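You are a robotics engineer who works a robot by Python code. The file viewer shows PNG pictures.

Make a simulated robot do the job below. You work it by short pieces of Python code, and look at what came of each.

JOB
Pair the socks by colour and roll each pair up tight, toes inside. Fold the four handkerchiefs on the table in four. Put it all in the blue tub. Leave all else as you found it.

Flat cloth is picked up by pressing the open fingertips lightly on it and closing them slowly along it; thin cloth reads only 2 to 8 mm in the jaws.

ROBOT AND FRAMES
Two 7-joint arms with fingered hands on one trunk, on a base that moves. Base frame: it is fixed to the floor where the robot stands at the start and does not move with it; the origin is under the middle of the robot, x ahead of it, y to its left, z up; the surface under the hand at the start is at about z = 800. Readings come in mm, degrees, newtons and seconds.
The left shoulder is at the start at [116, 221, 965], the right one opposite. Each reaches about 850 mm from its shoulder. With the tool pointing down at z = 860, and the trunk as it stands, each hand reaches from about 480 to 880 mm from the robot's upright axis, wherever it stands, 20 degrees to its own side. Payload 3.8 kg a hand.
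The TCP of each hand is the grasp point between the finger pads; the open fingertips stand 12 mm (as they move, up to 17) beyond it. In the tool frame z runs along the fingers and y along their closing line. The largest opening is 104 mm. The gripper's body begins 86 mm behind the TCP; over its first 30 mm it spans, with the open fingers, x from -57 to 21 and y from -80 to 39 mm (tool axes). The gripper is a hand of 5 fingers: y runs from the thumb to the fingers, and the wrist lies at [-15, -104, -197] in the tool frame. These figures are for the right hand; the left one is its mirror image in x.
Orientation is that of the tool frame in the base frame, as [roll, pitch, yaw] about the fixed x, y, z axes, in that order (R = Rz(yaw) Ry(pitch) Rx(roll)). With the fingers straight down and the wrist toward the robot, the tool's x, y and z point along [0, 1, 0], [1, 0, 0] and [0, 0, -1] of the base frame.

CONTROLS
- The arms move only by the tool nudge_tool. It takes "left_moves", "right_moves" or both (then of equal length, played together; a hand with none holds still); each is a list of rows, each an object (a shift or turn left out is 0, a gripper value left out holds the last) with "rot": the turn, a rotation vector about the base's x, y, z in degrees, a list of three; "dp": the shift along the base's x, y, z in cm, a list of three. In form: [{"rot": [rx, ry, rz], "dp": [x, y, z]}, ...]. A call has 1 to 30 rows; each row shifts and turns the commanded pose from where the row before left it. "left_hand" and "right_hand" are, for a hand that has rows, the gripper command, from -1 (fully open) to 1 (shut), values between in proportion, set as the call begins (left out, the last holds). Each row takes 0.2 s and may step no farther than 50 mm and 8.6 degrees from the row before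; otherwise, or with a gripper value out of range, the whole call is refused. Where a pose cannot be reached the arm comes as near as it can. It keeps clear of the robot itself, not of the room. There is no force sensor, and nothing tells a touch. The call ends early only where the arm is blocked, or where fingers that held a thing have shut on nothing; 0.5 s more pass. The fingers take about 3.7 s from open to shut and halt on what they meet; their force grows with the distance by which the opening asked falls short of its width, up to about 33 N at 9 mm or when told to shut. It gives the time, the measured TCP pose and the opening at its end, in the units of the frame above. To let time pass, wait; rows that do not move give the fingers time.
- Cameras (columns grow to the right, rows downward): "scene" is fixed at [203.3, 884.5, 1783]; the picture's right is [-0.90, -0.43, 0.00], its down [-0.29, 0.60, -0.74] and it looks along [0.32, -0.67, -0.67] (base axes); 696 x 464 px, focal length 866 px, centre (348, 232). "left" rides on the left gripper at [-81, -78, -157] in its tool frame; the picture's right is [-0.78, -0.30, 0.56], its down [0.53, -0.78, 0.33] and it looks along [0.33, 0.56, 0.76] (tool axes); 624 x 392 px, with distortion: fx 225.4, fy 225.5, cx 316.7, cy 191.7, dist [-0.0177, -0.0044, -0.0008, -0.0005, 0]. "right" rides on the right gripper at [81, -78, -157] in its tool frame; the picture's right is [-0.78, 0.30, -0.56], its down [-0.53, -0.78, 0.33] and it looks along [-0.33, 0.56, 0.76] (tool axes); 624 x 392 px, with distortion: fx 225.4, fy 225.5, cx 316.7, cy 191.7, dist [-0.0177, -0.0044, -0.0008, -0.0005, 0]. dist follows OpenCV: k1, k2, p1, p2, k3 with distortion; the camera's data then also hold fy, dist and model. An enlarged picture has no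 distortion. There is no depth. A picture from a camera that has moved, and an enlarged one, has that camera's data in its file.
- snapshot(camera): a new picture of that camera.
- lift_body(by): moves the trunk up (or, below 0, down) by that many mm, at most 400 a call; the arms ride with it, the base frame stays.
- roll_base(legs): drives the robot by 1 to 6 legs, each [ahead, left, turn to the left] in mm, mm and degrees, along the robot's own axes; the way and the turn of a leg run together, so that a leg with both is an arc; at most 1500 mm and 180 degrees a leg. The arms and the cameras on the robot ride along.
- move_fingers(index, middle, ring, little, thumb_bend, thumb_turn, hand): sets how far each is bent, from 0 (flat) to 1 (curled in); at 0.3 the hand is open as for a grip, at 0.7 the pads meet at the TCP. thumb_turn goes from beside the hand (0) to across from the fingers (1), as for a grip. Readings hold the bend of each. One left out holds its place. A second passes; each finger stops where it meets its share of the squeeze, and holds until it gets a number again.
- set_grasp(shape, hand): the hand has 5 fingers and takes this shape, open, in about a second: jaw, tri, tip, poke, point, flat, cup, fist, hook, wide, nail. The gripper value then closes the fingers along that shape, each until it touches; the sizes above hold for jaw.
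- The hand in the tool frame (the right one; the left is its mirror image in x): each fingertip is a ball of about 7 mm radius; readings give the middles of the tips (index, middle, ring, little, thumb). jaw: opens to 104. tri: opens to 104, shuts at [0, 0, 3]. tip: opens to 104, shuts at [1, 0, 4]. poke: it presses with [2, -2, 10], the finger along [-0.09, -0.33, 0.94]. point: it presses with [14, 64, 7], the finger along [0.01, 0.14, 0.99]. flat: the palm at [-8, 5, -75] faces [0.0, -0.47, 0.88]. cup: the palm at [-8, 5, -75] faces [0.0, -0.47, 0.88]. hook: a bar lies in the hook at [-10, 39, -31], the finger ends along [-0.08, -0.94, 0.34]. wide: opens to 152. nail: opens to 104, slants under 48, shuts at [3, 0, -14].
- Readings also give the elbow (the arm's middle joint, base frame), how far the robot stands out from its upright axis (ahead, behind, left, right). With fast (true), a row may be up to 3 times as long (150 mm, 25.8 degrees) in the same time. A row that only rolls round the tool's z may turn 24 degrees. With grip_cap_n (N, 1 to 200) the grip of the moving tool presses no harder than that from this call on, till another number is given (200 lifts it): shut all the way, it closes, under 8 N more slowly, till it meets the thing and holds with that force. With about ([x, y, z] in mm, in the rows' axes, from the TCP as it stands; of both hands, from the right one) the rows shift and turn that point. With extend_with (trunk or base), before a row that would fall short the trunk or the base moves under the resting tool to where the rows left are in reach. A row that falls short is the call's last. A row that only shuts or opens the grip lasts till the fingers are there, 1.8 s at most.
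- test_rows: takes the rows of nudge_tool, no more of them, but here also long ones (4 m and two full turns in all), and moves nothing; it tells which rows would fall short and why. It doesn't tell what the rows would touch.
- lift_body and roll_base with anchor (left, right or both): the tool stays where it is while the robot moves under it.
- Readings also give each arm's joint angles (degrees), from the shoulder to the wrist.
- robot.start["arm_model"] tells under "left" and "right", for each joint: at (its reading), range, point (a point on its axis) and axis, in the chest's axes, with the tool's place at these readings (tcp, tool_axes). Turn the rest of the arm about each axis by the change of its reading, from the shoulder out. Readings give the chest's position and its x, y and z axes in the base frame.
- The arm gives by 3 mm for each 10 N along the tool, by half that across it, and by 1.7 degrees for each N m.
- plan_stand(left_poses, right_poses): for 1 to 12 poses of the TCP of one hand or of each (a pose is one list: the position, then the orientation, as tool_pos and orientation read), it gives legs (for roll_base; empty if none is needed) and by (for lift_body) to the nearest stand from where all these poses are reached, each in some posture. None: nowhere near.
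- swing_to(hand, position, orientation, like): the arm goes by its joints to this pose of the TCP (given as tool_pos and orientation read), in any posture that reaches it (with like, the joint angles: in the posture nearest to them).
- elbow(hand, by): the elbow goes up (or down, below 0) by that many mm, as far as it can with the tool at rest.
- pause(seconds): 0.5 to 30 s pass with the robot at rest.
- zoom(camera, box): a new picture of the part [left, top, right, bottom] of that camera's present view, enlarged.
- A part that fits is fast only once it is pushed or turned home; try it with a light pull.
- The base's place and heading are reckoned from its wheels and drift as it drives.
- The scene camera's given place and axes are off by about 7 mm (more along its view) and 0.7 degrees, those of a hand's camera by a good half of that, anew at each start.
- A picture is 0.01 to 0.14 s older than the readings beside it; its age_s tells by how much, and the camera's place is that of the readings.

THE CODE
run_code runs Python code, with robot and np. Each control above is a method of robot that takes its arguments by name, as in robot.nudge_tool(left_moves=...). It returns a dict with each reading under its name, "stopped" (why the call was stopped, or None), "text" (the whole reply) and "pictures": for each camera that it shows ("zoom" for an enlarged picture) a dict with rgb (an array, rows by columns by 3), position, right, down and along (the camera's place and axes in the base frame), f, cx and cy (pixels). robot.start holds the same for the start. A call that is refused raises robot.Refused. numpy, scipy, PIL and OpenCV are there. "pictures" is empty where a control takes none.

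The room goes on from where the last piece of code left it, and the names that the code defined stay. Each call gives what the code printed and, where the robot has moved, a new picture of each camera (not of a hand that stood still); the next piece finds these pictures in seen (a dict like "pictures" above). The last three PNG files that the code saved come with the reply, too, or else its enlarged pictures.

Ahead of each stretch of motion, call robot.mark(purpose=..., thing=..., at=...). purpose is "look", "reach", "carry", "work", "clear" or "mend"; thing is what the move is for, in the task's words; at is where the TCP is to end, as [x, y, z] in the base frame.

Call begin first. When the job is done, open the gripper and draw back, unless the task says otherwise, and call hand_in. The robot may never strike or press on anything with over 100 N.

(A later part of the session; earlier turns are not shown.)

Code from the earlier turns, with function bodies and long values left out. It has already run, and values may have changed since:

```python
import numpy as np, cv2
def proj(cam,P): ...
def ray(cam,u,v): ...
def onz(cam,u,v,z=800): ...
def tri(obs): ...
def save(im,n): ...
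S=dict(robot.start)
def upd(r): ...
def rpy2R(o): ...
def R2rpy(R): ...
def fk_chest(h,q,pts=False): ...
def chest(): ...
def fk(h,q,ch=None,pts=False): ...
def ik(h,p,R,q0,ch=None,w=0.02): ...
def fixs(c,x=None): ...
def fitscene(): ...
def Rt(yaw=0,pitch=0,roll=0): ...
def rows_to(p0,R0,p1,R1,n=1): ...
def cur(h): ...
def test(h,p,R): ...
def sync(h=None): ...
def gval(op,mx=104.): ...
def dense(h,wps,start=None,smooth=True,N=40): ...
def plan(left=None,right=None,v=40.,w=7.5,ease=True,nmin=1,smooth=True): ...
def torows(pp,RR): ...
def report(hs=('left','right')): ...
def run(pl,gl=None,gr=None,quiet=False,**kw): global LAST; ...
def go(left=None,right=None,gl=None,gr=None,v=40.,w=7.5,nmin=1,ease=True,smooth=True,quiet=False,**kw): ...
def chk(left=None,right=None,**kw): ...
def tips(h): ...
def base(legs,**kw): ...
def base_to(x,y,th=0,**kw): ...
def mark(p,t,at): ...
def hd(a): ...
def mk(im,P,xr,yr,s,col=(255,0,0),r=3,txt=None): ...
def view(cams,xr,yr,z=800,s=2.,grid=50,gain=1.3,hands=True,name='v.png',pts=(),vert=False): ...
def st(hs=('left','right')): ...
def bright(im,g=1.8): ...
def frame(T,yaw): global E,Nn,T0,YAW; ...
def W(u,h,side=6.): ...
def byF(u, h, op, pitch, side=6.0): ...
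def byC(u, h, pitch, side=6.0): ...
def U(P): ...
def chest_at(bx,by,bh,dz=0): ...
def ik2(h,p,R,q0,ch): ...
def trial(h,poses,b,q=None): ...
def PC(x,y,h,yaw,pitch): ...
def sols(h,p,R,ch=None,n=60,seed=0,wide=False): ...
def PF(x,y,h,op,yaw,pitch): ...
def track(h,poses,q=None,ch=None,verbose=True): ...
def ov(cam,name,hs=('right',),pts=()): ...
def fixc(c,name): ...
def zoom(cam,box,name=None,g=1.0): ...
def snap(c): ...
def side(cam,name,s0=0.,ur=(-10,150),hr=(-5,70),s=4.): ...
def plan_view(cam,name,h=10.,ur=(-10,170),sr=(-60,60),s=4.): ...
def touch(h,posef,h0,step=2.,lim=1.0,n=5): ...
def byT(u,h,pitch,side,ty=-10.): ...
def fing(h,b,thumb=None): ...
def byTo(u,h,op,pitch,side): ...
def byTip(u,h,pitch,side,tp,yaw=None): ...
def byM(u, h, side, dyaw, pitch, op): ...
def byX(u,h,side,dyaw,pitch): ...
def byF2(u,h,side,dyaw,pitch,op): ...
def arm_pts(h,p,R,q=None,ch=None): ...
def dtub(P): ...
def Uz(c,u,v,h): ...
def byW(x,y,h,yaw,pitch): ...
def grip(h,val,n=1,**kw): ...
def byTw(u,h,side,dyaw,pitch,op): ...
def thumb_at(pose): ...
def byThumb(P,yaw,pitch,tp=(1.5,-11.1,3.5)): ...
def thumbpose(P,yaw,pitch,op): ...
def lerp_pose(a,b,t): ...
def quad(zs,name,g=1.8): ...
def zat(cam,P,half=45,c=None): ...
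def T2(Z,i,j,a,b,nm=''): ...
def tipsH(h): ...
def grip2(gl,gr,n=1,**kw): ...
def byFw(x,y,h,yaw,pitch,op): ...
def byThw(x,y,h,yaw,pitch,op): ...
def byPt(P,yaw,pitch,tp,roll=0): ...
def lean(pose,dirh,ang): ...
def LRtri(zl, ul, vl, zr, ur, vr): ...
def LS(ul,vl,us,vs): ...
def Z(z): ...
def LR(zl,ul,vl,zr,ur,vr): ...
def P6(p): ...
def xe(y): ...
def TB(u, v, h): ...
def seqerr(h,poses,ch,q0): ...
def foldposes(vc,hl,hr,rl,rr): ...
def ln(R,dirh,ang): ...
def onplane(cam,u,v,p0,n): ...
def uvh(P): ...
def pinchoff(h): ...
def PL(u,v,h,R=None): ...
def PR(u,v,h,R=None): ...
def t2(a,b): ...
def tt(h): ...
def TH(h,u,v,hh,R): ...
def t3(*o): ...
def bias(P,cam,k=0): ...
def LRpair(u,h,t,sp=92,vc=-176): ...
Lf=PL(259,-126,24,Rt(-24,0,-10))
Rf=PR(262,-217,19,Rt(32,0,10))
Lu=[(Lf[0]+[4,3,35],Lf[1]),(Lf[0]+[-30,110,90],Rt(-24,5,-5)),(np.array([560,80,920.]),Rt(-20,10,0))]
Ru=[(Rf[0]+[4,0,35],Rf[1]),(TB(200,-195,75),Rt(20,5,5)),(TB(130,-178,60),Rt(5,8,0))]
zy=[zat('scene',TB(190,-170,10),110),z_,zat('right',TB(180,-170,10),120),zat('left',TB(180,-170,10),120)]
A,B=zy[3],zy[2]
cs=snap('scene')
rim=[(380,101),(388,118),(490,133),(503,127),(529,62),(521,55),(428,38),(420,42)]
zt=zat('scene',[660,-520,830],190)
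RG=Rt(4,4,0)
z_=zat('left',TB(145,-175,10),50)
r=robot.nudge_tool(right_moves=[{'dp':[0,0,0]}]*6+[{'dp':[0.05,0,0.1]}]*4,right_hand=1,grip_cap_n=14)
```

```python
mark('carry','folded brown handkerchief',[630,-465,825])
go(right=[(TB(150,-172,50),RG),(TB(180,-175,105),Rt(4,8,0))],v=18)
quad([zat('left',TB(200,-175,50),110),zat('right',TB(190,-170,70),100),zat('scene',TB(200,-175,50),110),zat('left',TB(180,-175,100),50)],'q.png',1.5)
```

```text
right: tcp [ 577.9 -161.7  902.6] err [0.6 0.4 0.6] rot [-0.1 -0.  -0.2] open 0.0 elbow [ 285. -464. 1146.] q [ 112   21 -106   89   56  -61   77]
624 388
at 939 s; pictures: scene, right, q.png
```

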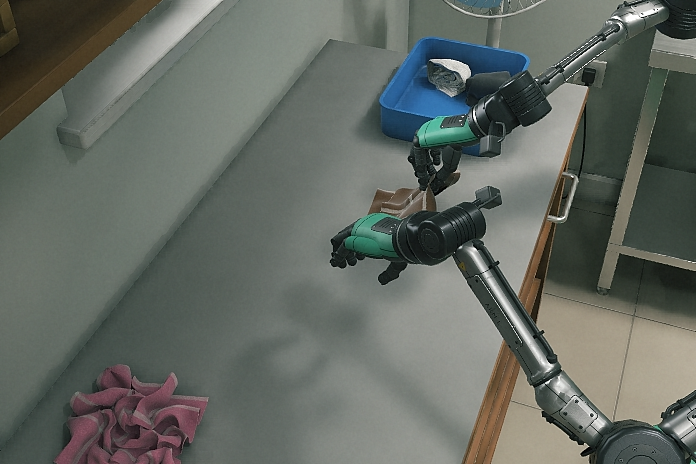

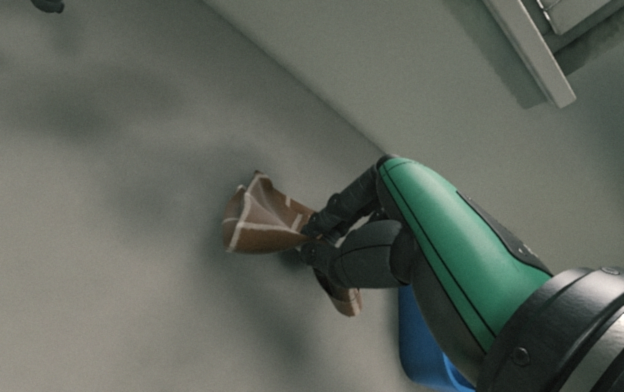

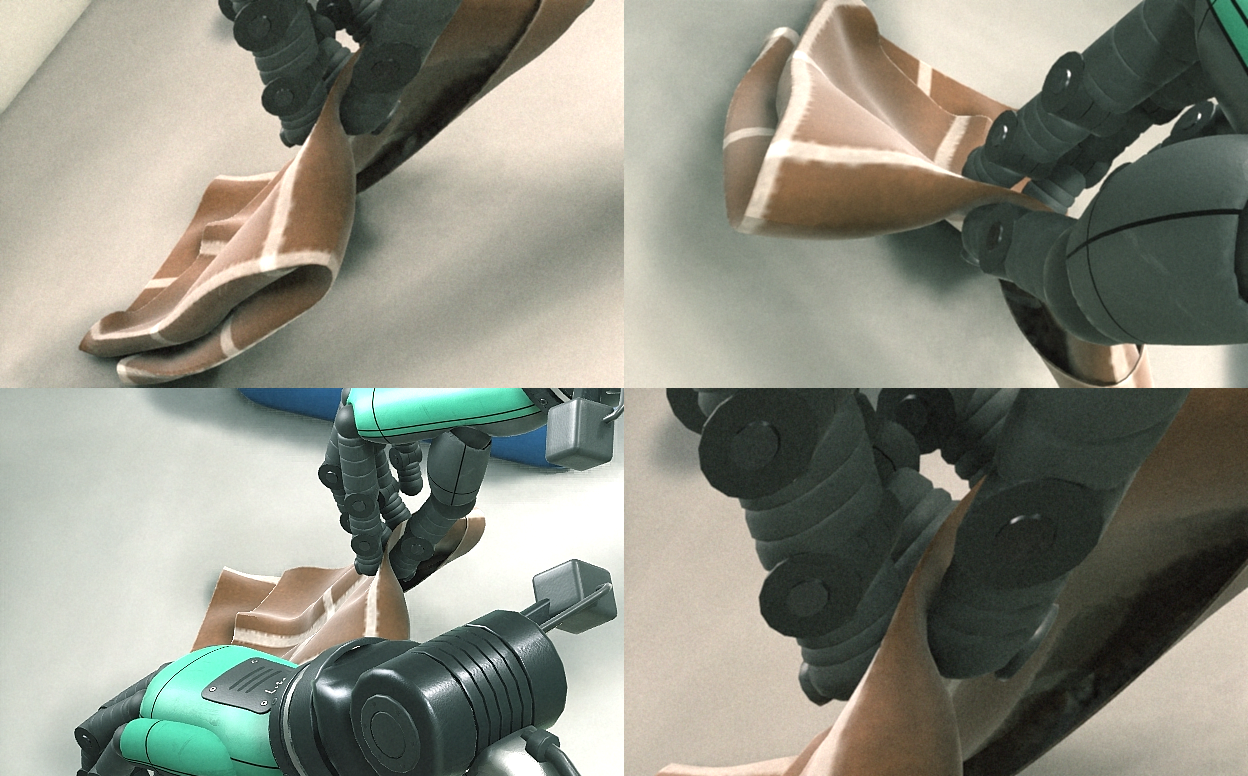

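```python
go(right=[(TB(215,-182,150),Rt(4,12,0)),(TB(235,-195,185),Rt(4,15,0))],v=18)
quad([zat('left',TB(235,-190,100),130),zat('right',TB(235,-190,110),110),zat('scene',TB(235,-190,100),130),zat('left',TB(235,-195,170),60)],'q.png',1.5)
```

```text
right: tcp [ 634.2 -177.9  982.5] err [0.6 0.3 0.5] rot [-0.   0.1 -0.1] open 0.0 elbow [ 281. -462. 1167.] q [ 117   21 -103   80   58  -58   69]
624 388
at 942 s; pictures: scene, right, q.png
```

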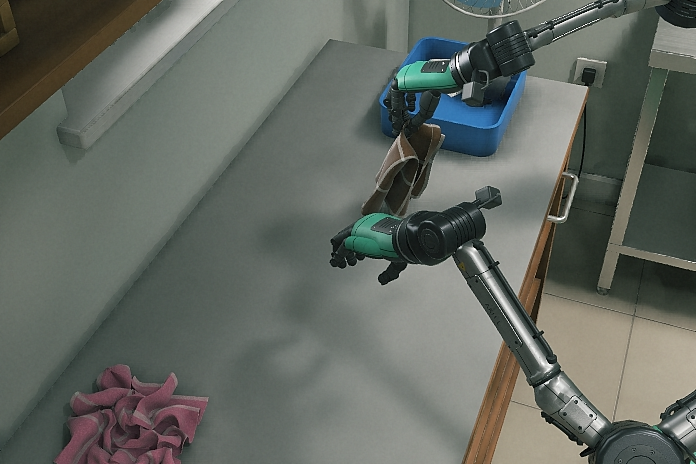

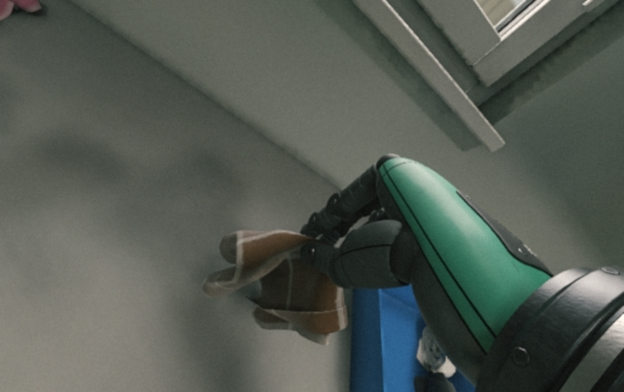

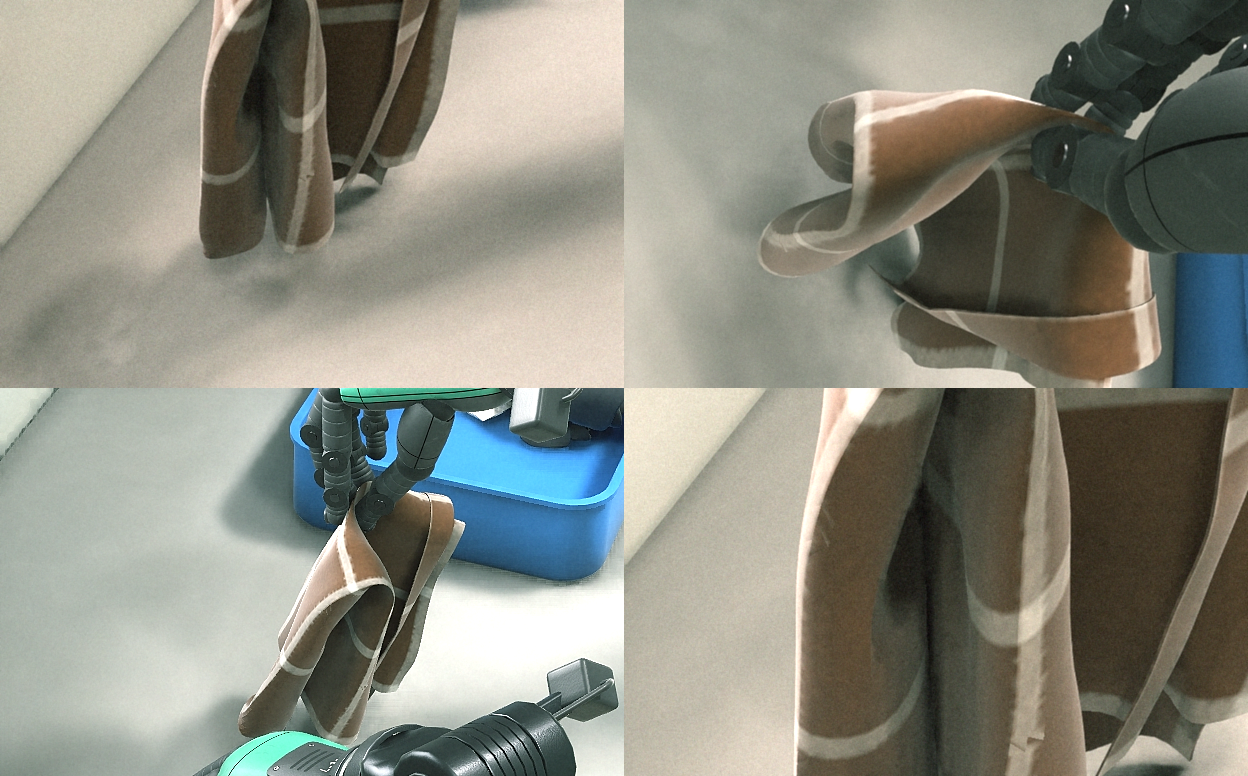

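```python
A=zat('left',TB(235,-190,100),130); B=zat('right',TB(235,-190,110),110); C=zat('scene',TB(235,-190,100),130)
P0=cur('right')[0]
for nm,a,b in [('loop top half',(A,207,257),(C,241,735-388)),('loop bot half',(A,290,252),(C,345,743-388)),('open inner',(A,414,161),(C,388,692-388)),('open outer',(A,342,190),(B,870-624,267))]:
    r=tri([a,b]); print(nm,np.round(r[0]-P0),np.round(r[1][0],1))
print('crease ends',np.round(tri([(C,388,582-388),(B,858-624,215)])[0]-P0),np.round(tri([(C,455,505-388),(B,1157-624,350)])[0]-P0))
cr=snap('right'); cs=snap('scene')
print('rim right cam',[np.round(onz(cr,u,v,865))[:2] for u,v in [(352,300),(350,380),(380,300),(378,380)]])
print('rim scene near-left side',[np.round(onz(zt,u,v,865))[:2] for u,v in [(206,185),(222,203),(410,232),(436,218),(482,110),(465,95),(305,67),(280,80)]])
print('floor scene',[np.round(onz(zt,u,v,801))[:2] for u,v in [(240,190),(262,150),(400,222),(365,193),(380,197),(335,178),(437,192)]])
print('tips in scene',proj(C,tips('right')[0]),proj(C,tips('right')[4]))
```

```text
loop top half [  53.   47. -168.] 2.3
loop bot half [ -20.   52. -142.] 1.1
open inner [  -4.  -62. -192.] 0.6
open outer [  -3.   -7. -161.] 0.4
crease ends [-43.  41. -20.] [-36. -71. -34.]
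rim right cam [array([ 677., -331.]), array([ 582., -339.]), array([ 704., -394.]), array([ 595., -389.])]
rim scene near-left side [array([ 773., -394.]), array([ 744., -371.]), array([ 554., -404.]), array([ 539., -438.]), array([ 559., -659.]), array([ 585., -682.]), array([ 770., -664.]), array([ 785., -624.])]
floor scene [array([ 774., -489.]), array([ 783., -575.]), array([ 594., -506.]), array([ 647., -543.]), array([ 629., -542.]), array([ 687., -556.]), array([ 576., -578.])]
tips in scene [344.54239612 124.36321582] [370.03755917 126.77041813]
at 942 s; pictures: 1839_zoom.png, 1841_zoom.png, 1843_zoom.png
```

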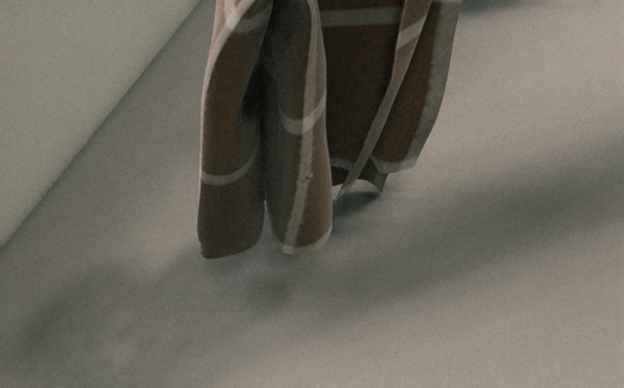

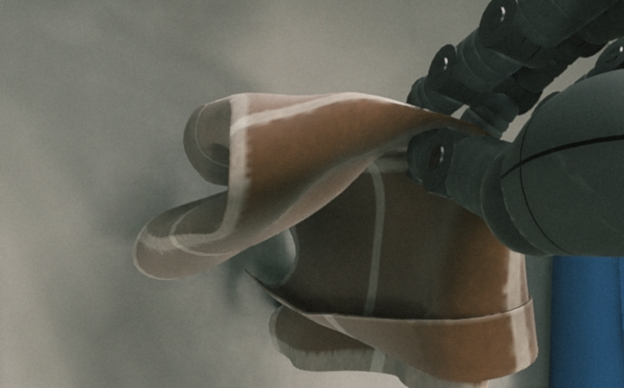

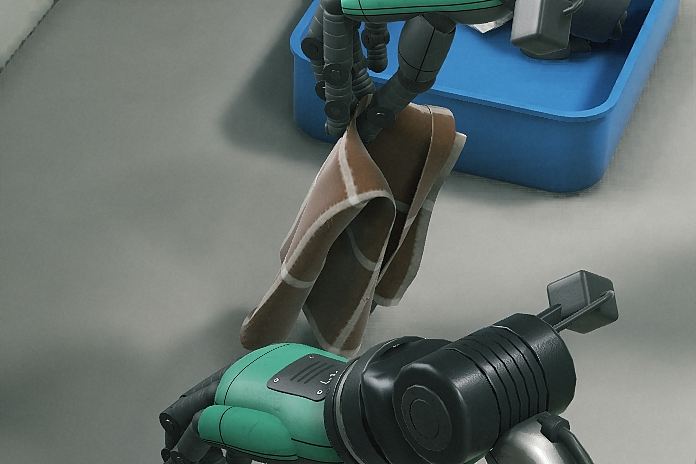

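```python
Rp=[(np.array([650,-250,1060.]),Rt(4,15,0)),(np.array([685,-400,1075.]),Rt(4,15,0)),(np.array([700,-465,1040.]),Rt(4,15,0))]
Re=[(np.array([705,-465,990.]),Rt(4,15,0)),(np.array([687,-466,955.]),Rt(4,12,0)),(np.array([652,-468,910.]),Rt(4,8,0)),(np.array([622,-470,855.]),Rt(4,0,0)),(np.array([615,-470,819.]),Rt(4,-4,0))]
if chk(None,Rp+Re):
    go(right=Rp,v=35)
    zt=zat('scene',[660,-490,870],170); zr=zat('right',[660,-480,830],170)
    quad([zt,zr,zat('right',[700,-440,830],90),zat('right',[580,-450,830],100)],'q.png',1.3)
```

```text
16 rows: every row is in reach
right fingertips at the last pose, as now bent (base frame): [[618.0, -462.0, 814.0], [620.0, -481.0, 815.0], [618.0, -497.0, 820.0], [621.0, -512.0, 831.0], [605.0, -470.0, 816.0]]
right: tcp [ 700.5 -465.3 1039.5] err [ 0.5 -0.3 -0.5] rot [-0.1  0.1 -0.3] open 0.0 elbow [ 232. -562. 1153.] q [114  43 -95  61  81 -48  19]
624 388
at 946 s; pictures: scene, right, q.png
```

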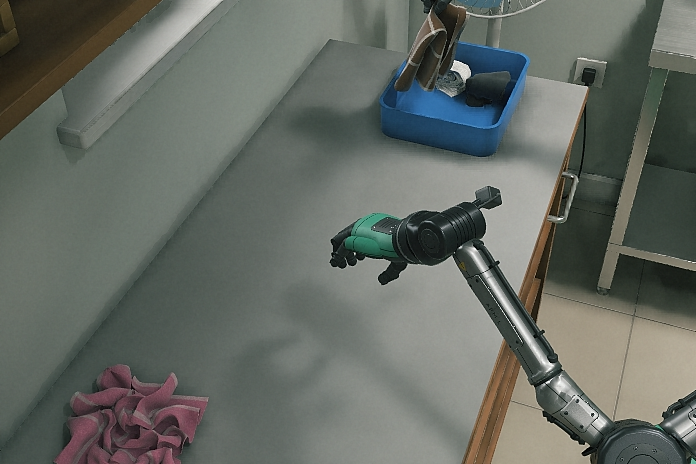

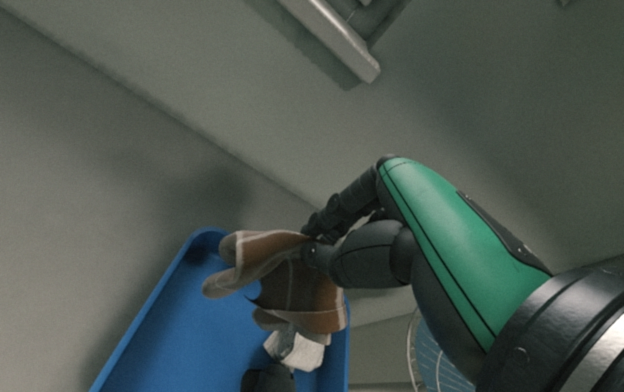

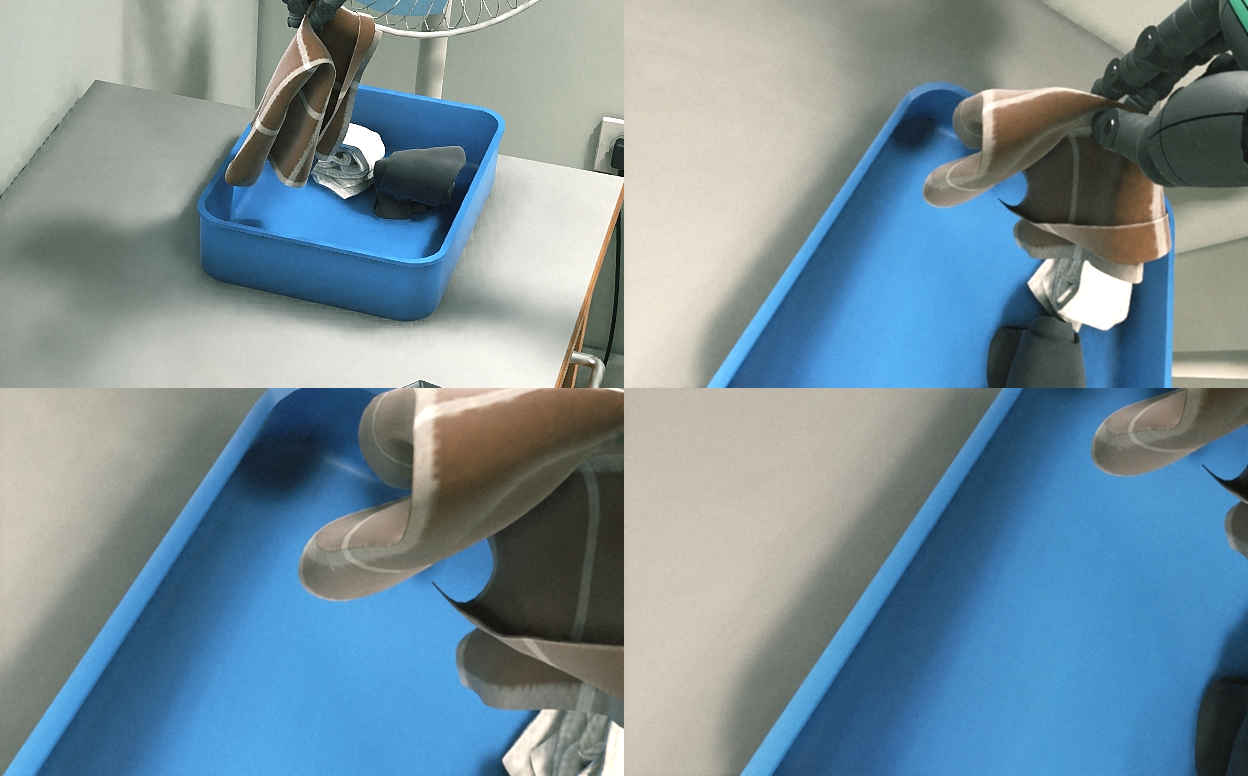

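```python
print('rim inner',[np.round(onz(zr,u-624,v,865))[:2] for u,v in [(728,382),(820,232),(903,110),(935,90),(965,95)]])
print('rim outer',[np.round(onz(zr,u-624,v,865))[:2] for u,v in [(707,385),(810,225),(897,105),(935,82),(1173,240),(1172,380)]])
print('rolls',[np.round(onz(zr,u-624,v,810))[:2] for u,v in [(988,350),(995,328),(1028,285),(1040,260)]])
print('scene rim',[np.round(onz(zt,u,v,865))[:2] for u,v in [(205,222),(420,262),(442,252),(497,130),(198,205),(240,135)]])
P0=cur('right')[0]
print('tips',np.round(tri([(zt,237,185),(zr,960-624,130)])[0]),np.round(tri([(zt,295,186),(zr,930-624,200)])[0]),np.round(tri([(zt,325,156),(zr,1016-624,240)])[0]))
```

```text
rim inner [array([ 575., -396.]), array([ 640., -389.]), array([ 728., -384.]), array([ 755., -394.]), array([ 765., -417.])]
rim outer [array([ 573., -389.]), array([ 641., -382.]), array([ 729., -378.]), array([ 761., -390.]), array([ 744., -669.]), array([ 640., -680.])]
rolls [array([ 624., -540.]), array([ 637., -539.]), array([ 672., -555.]), array([ 693., -559.])]
scene rim [array([ 756., -374.]), array([ 557., -398.]), array([ 545., -421.]), array([ 563., -642.]), array([ 773., -397.]), array([ 787., -526.])]
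tips [ 741. -427.  873.] [ 683. -431.  886.] [ 683. -502.  880.]
at 946 s; pictures: none, as the robot has not moved
```

```python
Re=[(np.array([714,-459,985.]),Rt(4,15,0)),(np.array([697,-460,950.]),Rt(4,12,0)),(np.array([662,-462,905.]),Rt(4,8,0)),(np.array([630,-464,855.]),Rt(4,2,0)),(np.array([620,-465,828.]),Rt(4,-2,0))]
go(right=Re,v=18)
zt=zat('scene',[660,-490,830],150); zr=zat('right',[660,-470,810],130)
quad([zt,zr,zat('right',[620,-460,820],60),zat('scene',[640,-470,830],80)],'q.png',1.3)
```

```text
right: tcp [ 619.7 -464.5  828.1] err [-0.3  0.5  0.1] rot [ 0.1  0.2 -0.3] open 0.0 elbow [ 218. -587. 1096.] q [ 102   49 -103   73   78  -46   28]
624 388
at 950 s; pictures: scene, right, q.png
```

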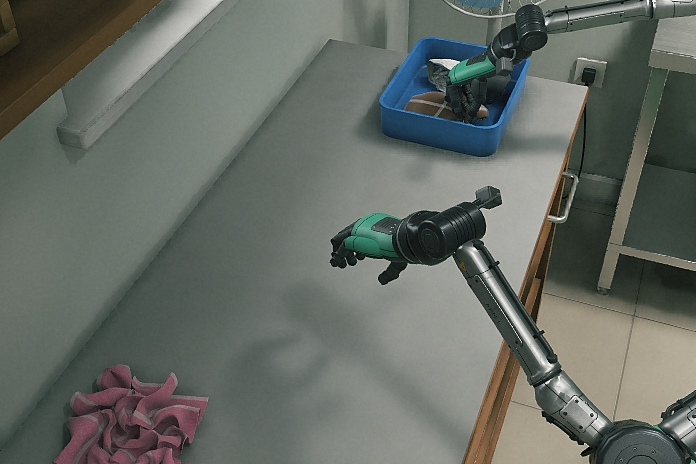

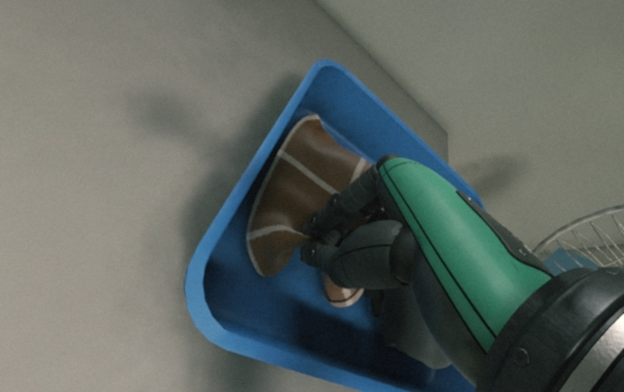

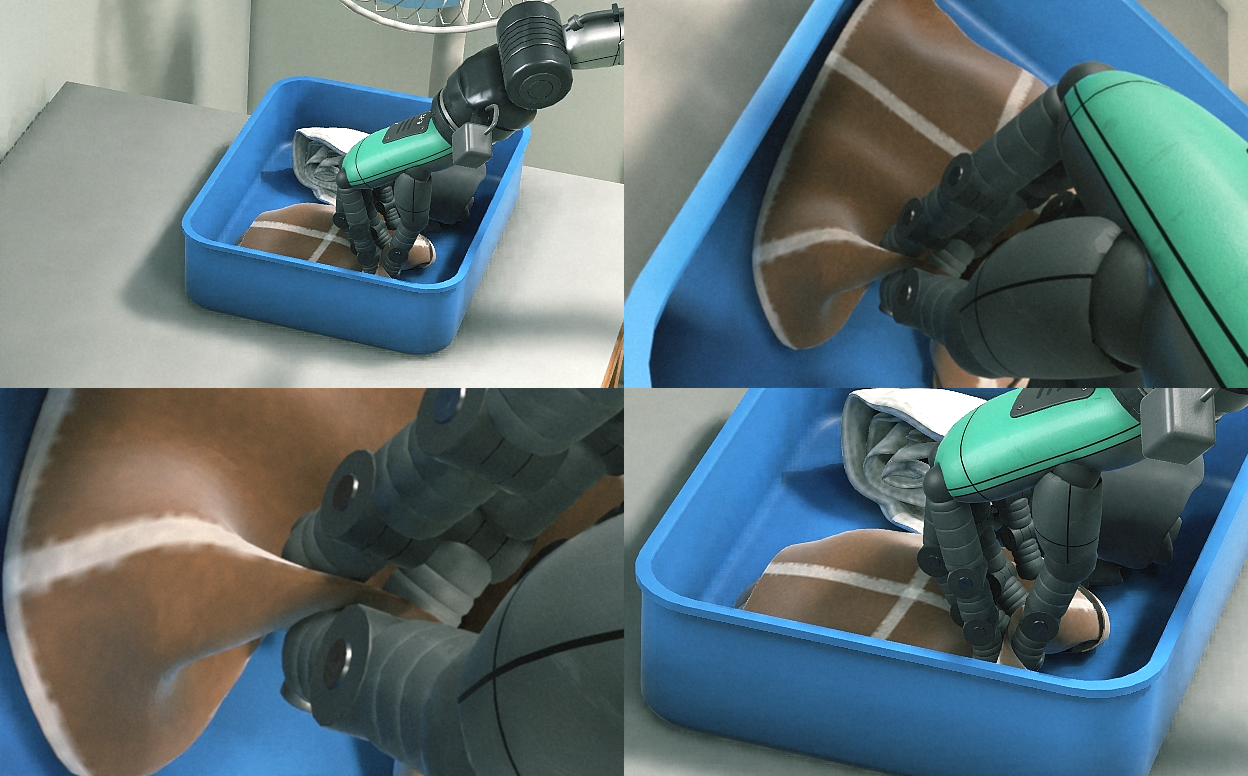

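```python
mark('clear','folded brown handkerchief',[620,-440,960])
RE=Rt(4,-2,0)
go(right=[(np.array([612,-465,824.]),RE)],v=10,quiet=True)
go(right=[(np.array([607,-465,828.]),RE)],gr=gval(26),nmin=4,quiet=True)
go(right=[(np.array([612,-463,885.]),RE),(np.array([640,-430,960.]),Rt(4,0,0))],v=28)
zt=zat('scene',[660,-490,830],130); zr=zat('right',[660,-470,810],130)
quad([zt,zr,zat('right',[690,-520,810],70),zat('scene',[660,-480,820],70)],'q.png',1.3)
```

```text
right: tcp [ 640.3 -429.3  960. ] err [0.3 0.7 0. ] rot [-0.1  0.2 -0.2] open 28.1 elbow [ 230. -569. 1141.] q [112  45 -98  71  82 -59  26]
624 388
at 954 s; pictures: scene, right, q.png
```

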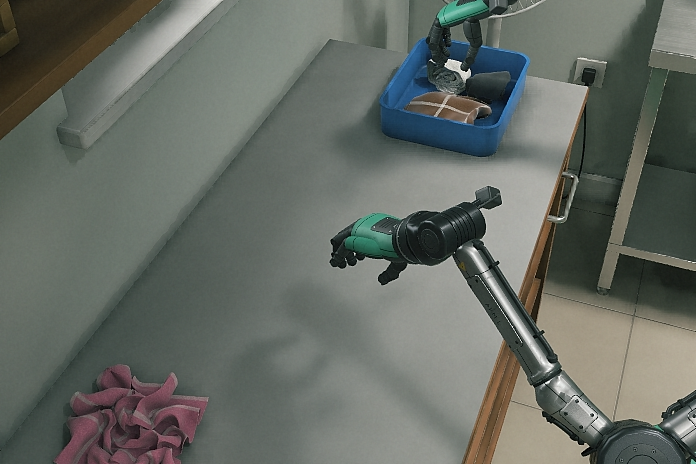

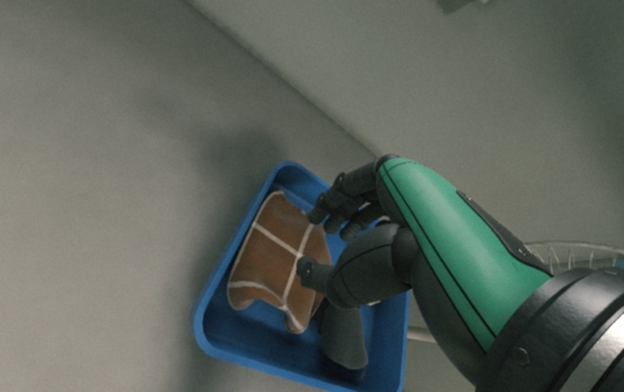

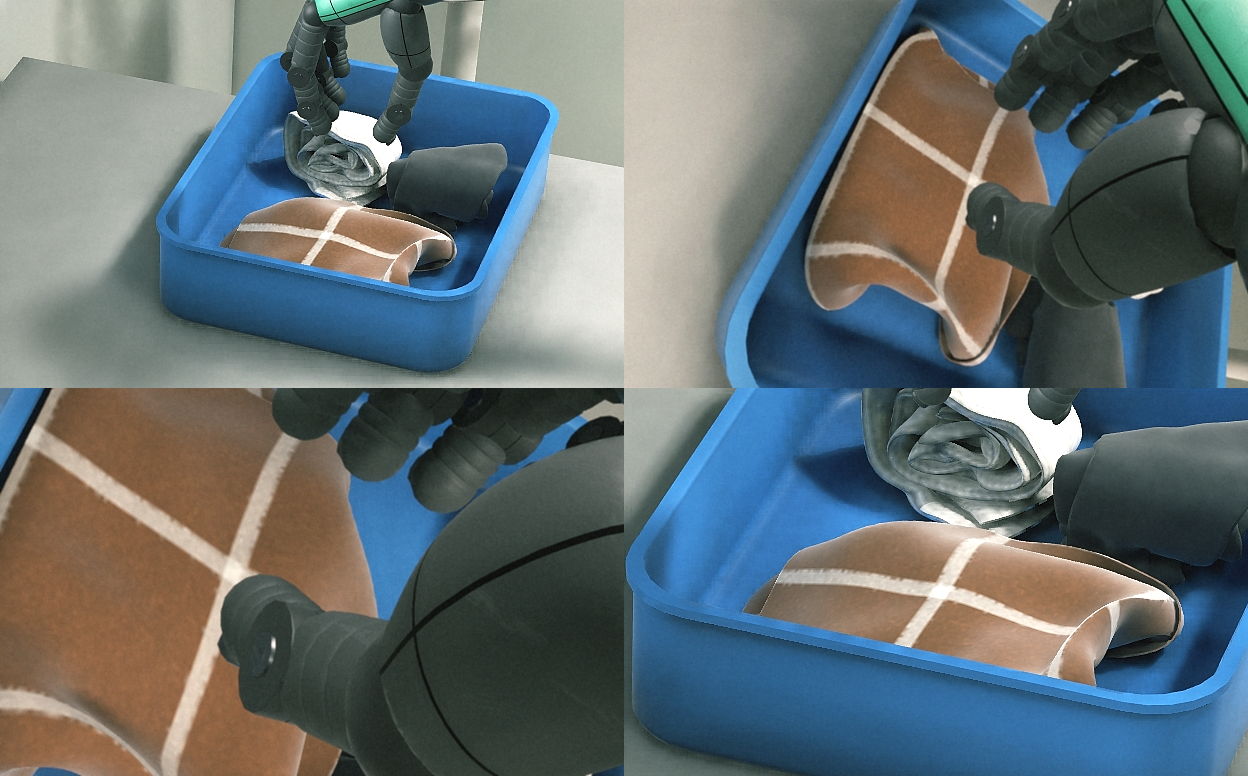

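```python
za=zat('scene',[660,-480,820],70)
for nm,a,b in [('cross',(za,942-624,592-388),(zr,975-624,178)),('c2xlong',(za,1075-624,632-388),(zr,937-624,285)),('crease open end',(za,1178-624,605-388),(zr,972-624,355)),('stripe far',(za,780-624,577-388),(zr,1003-624,112))]:
    r=tri([a,b]); print(nm,np.round(r[0]),np.round(r[1][0],1))
for (u,v) in [(830,308),(870,287),(905,293),(937,312),(945,350),(880,250),(812,252)]:
    print((u,v),[np.round(onz(zr,u-624,v,z))[:2] for z in (805,820,835)])
print('near wall',[np.round(onz(zr,u-624,v,865))[:2] for u,v in [(750,345),(765,383)]], [np.round(onz(snap('right'),u,v,865))[:2] for u,v in [(212,347),(260,368),(310,388)]])
```

```text
cross [ 674. -480.  829.] 1.3
c2xlong [ 616. -487.  823.] 5.4
crease open end [ 590. -526.  820.] 2.1
stripe far [ 742. -492.  806.] 6.7
(830, 308) [array([ 579., -444.]), array([ 578., -440.]), array([ 577., -435.])]
(870, 287) [array([ 596., -459.]), array([ 594., -454.]), array([ 593., -448.])]
(905, 293) [array([ 601., -480.]), array([ 600., -473.]), array([ 598., -467.])]
(937, 312) [array([ 601., -503.]), array([ 599., -496.]), array([ 597., -489.])]
(945, 350) [array([ 585., -517.]), array([ 584., -509.]), array([ 583., -501.])]
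(880, 250) [array([ 615., -454.]), array([ 612., -449.]), array([ 610., -444.])]
(812, 252) [array([ 598., -420.]), array([ 596., -417.]), array([ 594., -414.])]
near wall [array([ 552., -404.]), array([ 544., -417.])] [array([ 539., -421.]), array([ 539., -474.]), array([ 539., -538.])]
at 954 s; pictures: 1880_zoom.png
```

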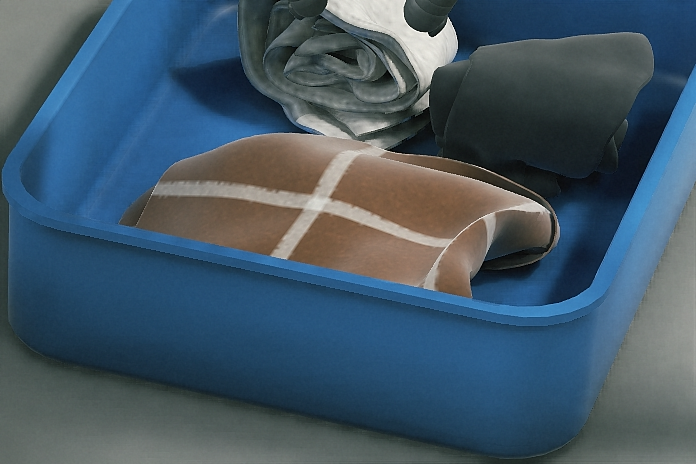

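```python
mark('mend','folded brown handkerchief with a tucked corner',[620,-468,815])
RG=Rt(3,3,0)
go(right=[(np.array([622,-462,885.]),RG),(np.array([620,-467,840.]),RG),(np.array([620,-467,814.]),RG)],gr=gval(48),v=22)
r=robot.nudge_tool(right_moves=[{'dp':[0,0,0]}]*6+[{'dp':[0.05,0,0.05]}]*4,right_hand=1,grip_cap_n=14); upd(r); sync()
z_=zat('right',[620,-460,820],60)
Rp=[(np.array([632,-468,860.]),Rt(3,5,0)),(np.array([670,-472,930.]),Rt(4,15,0)),(np.array([725,-482,1000.]),Rt(4,26,0)),(np.array([765,-490,1005.]),Rt(4,30,0))]
if chk(None,Rp): go(right=Rp,v=22)
zt=zat('scene',[720,-490,900],150); zr=zat('right',[750,-490,900],120)
quad([zt,zr,z_,zat('scene',[750,-490,850],70)],'q.png',1.3)
```

```text
right: tcp [ 619.5 -467.1  814.4] err [-0.5 -0.1  0.4] rot [ 0.1  0.  -0.3] open 48.4 elbow [ 207. -597. 1091.] q [ 101   52 -106   78   70  -39   36]
8 rows: every row is in reach
right fingertips at the last pose, as now bent (base frame): [[771.0, -481.0, 1003.0], [773.0, -501.0, 1003.0], [768.0, -517.0, 1004.0], [764.0, -533.0, 1016.0], [760.0, -490.0, 997.0]]
right: tcp [ 765.5 -489.5 1004.2] err [ 0.5  0.5 -0.8] rot [-0.2 -0.   0.2] open 0.0 elbow [ 250. -547. 1117.] q [106  39 -95  50  80 -24  15]
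624 388
at 965 s; pictures: scene, right, q.png
```

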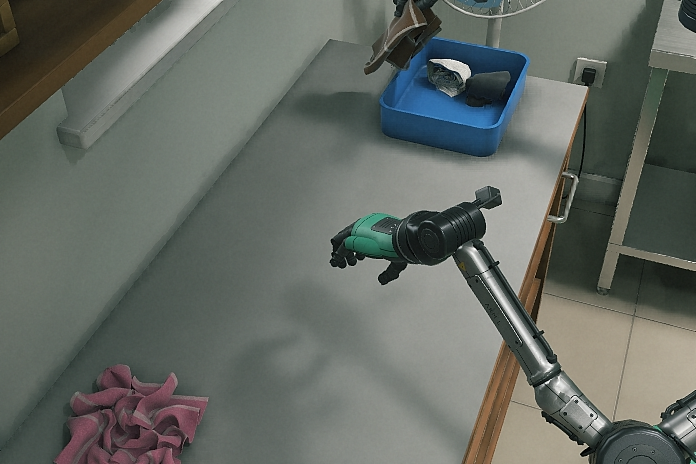

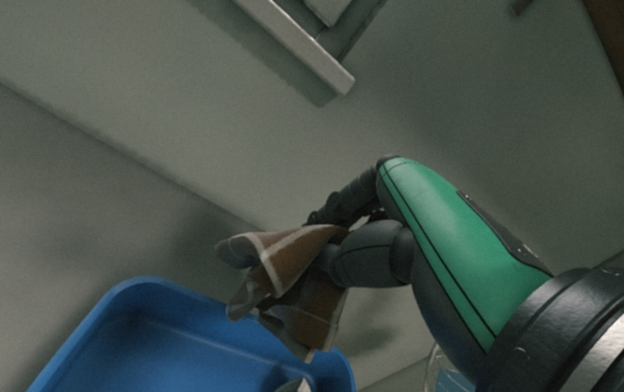

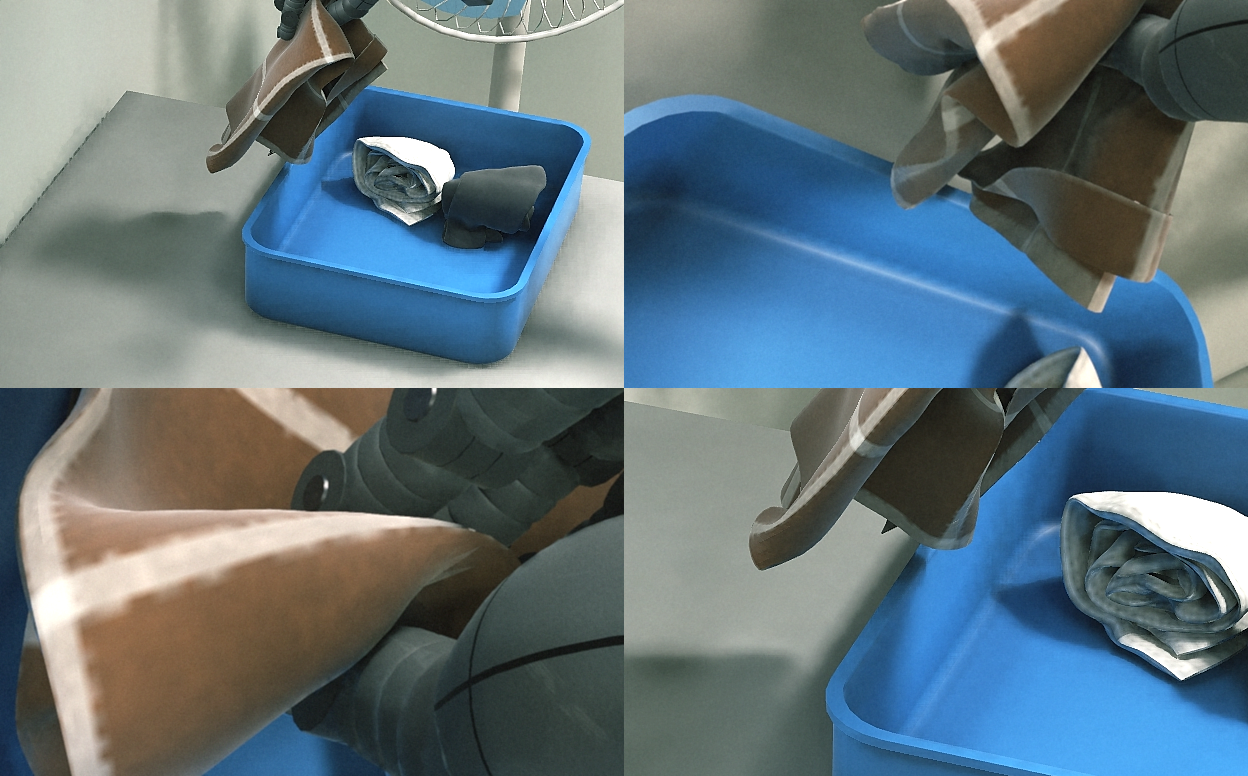

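```python
P0=cur('right')[0]
for nm,a,b in [('top loop',(zt,212,170),(zr,868-624,22)),('bot loop',(zt,300,163),(zr,903-624,203)),('open',(zt,268,154),(zr,950-624,184)),('open2',(zt,318,135),(zr,972-624,205)),('crease loop end',(zt,352,55),(zr,1018-624,147)),('crease open end',(zt,386,50),(zr,1150-624,280)),('inner end',(zt,387,67),(zr,1098-624,312))]:
    r=tri([a,b]); print(nm,np.round(r[0]),np.round(r[0]-P0),np.round(r[1][0],1))
print([np.round(onz(zr,u-624,v,865))[:2] for u,v in [(740,118),(880,180),(1150,290)]],[np.round(onz(zr,u-624,v,803))[:2] for u,v in [(700,210),(850,258),(1050,325)]])
```

```text
top loop [ 817. -433.  889.] [  51.   56. -115.] 3.3
bot loop [ 755. -483.  883.] [ -10.    6. -121.] 6.0
open [ 791. -509.  863.] [  25.  -19. -141.] 11.9
open2 [ 751. -504.  902.] [ -14.  -15. -103.] 3.0
crease loop end [ 711. -472.  998.] [-54.  18.  -7.] 6.3
crease open end [ 706. -531.  977.] [-60. -42. -27.] 3.2
inner end [ 698. -519.  969.] [-67. -29. -35.] 4.5
[array([ 762., -412.]), array([ 763., -474.]), array([ 772., -629.])] [array([ 757., -422.]), array([ 762., -492.]), array([ 770., -610.])]
at 965 s; pictures: none, as the robot has not moved
```

```python
Rp=[(np.array([680,-478,1030.]),Rt(4,10,0)),(np.array([600,-468,1028.]),Rt(4,-12,0)),(np.array([565,-466,1005.]),Rt(4,-24,0))]
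Re=[(np.array([568,-466,968.]),Rt(4,-24,0)),(np.array([602,-466,925.]),Rt(4,-21,0)),(np.array([650,-466,872.]),Rt(4,-13,0)),(np.array([688,-464,834.]),Rt(4,-5,0))]
if chk(None,Rp+Re):
    go(right=Rp,v=30)
    zt=zat('scene',[580,-480,900],150); zr=zat('right',[550,-470,900],120)
    quad([zt,zr,zat('left',[560,-470,930],120),zat('scene',[550,-470,900],80)],'q.png',1.3)
```

```text
14 rows: every row is in reach
right fingertips at the last pose, as now bent (base frame): [[691.0, -456.0, 829.0], [695.0, -476.0, 829.0], [690.0, -491.0, 833.0], [694.0, -507.0, 846.0], [680.0, -466.0, 831.0]]
right: tcp [ 565.1 -466.2 1004.7] err [ 0.1 -0.2 -0.3] rot [ 0.  -0.1  0.2] open 0.0 elbow [ 234. -555. 1170.] q [ 120   41 -100   60   97  -86   14]
Traceback (most recent call last):
  File "code389", line 6, in <module>
    quad([zt,zr,zat('left',[560,-470,930],120),zat('scene',[550,-470,900],80)],'q.png',1.3)
                ~~~^^^^^^^^^^^^^^^^^^^^^^^^^^^
  File "code284", line 10, in zat
    return zoom(cam,[u-hw,v-hh,u+hw,v+hh])
  File "code63", line 8, in zoom
    r=robot.zoom(camera=cam,box=[int(b) for b in box]); p=r['pictures']['zoom']
                                 ~~~^^^
ValueError: cannot convert float NaN to integer
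at 968 s; pictures: scene, right, 1900_zoom.png, 1902_zoom.png
```

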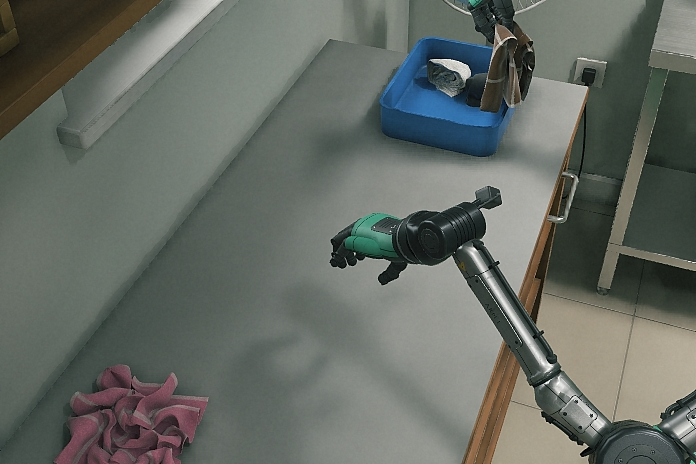

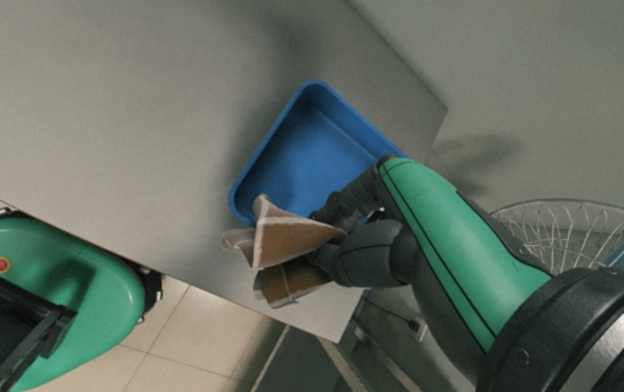

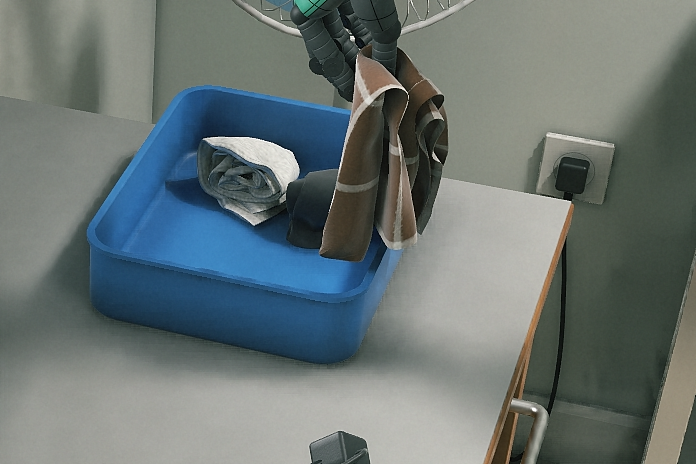

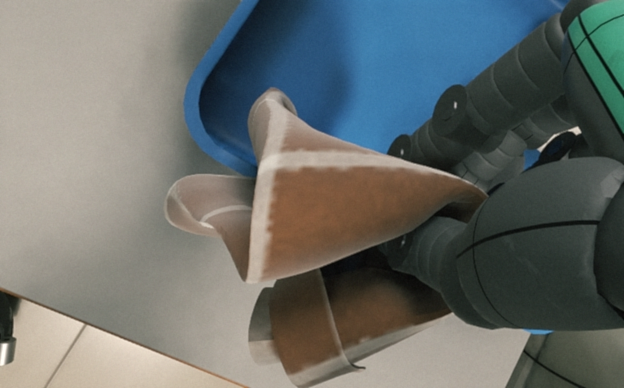

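```python
Re=[(np.array([548,-466,975.]),Rt(4,-24,0)),(np.array([572,-466,940.]),Rt(4,-24,0)),(np.array([612,-466,905.]),Rt(4,-20,0)),(np.array([660,-465,862.]),Rt(4,-12,0)),(np.array([694,-464,834.]),Rt(4,-4,0))]
if chk(None,Re):
    go(right=Re,v=16)
    zt=zat('scene',[650,-480,830],120); zr=zat('right',[640,-465,815],120)
    quad([zt,zr,zat('right',[600,-470,815],80),zat('scene',[620,-480,820],70)],'q.png',1.3)
```

```text
7 rows: every row is in reach
right fingertips at the last pose, as now bent (base frame): [[698.0, -456.0, 829.0], [701.0, -476.0, 829.0], [697.0, -491.0, 833.0], [701.0, -507.0, 846.0], [687.0, -466.0, 830.0]]
right: tcp [ 694.4 -464.1  833.5] err [ 0.4 -0.1 -0.5] rot [0.1 0.1 0.2] open 0.0 elbow [ 279. -490. 1077.] q [ 97  27 -96  33  93 -50   2]
624 388
at 972 s; pictures: scene, right, q.png
```

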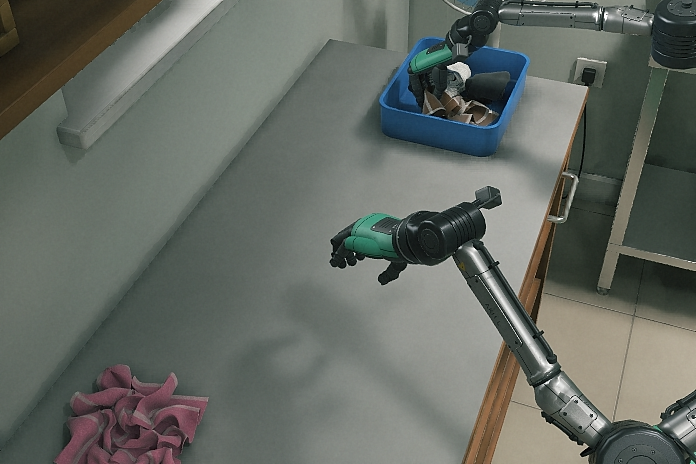

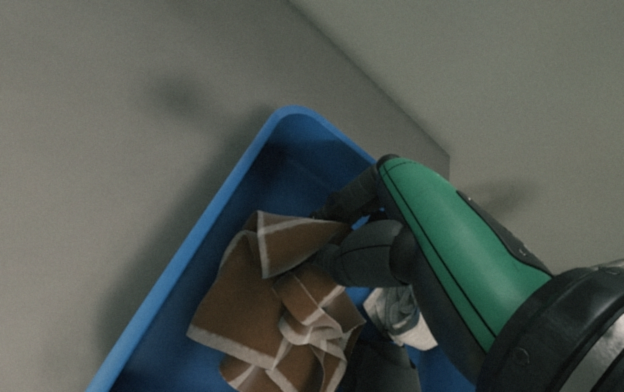

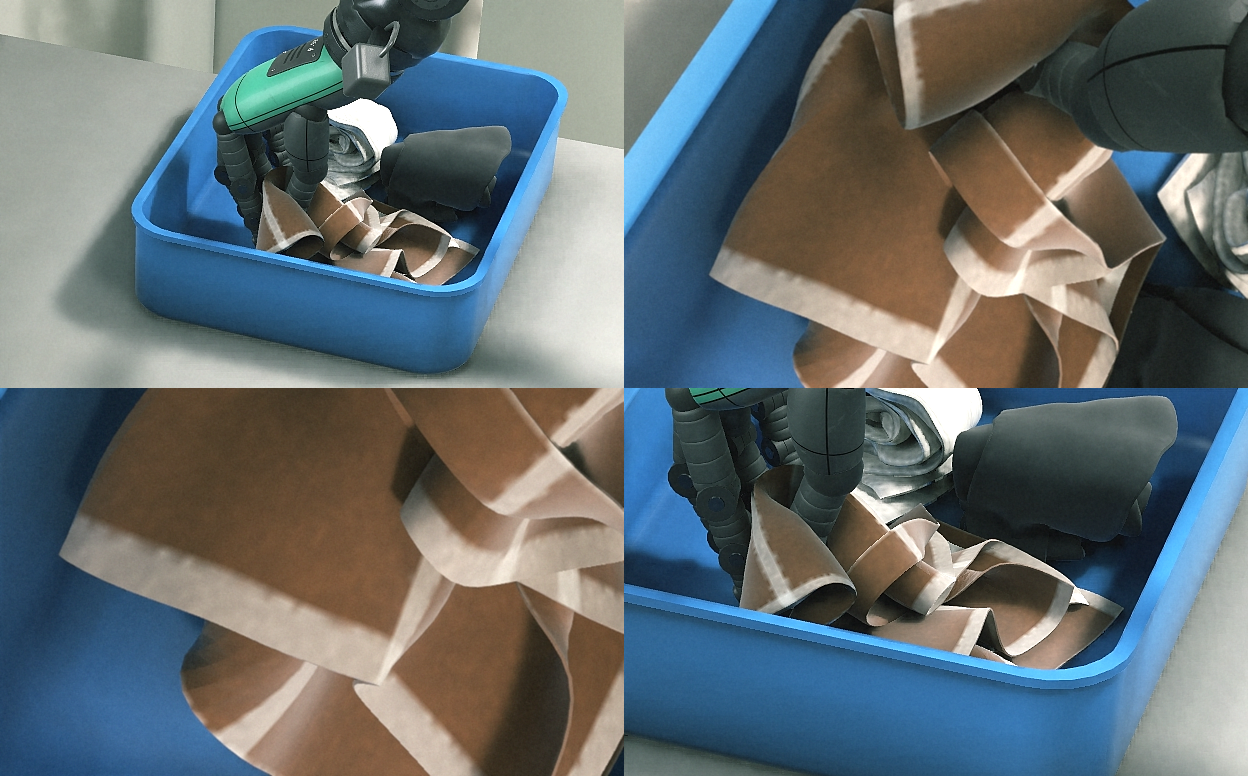

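```python
r=robot.move_fingers(hand='right',index=0.45,middle=0.45,ring=0.45,little=0.45,thumb_bend=0.68); upd(r)
r=robot.pause(seconds=0.5); upd(r)
print(np.round(tips('right')))
zt=zat('scene',[650,-480,830],120); zr=zat('right',[660,-465,815],120)
quad([zt,zr,zat('right',[690,-470,815],70),zat('scene',[660,-480,820],70)],'q.png',1.3)
```

```text
[[ 708. -458.  825.]
 [ 727. -472.  827.]
 [ 721. -489.  830.]
 [ 737. -507.  842.]
 [ 683. -466.  831.]]
624 388
at 973 s; pictures: scene, right, q.png
```

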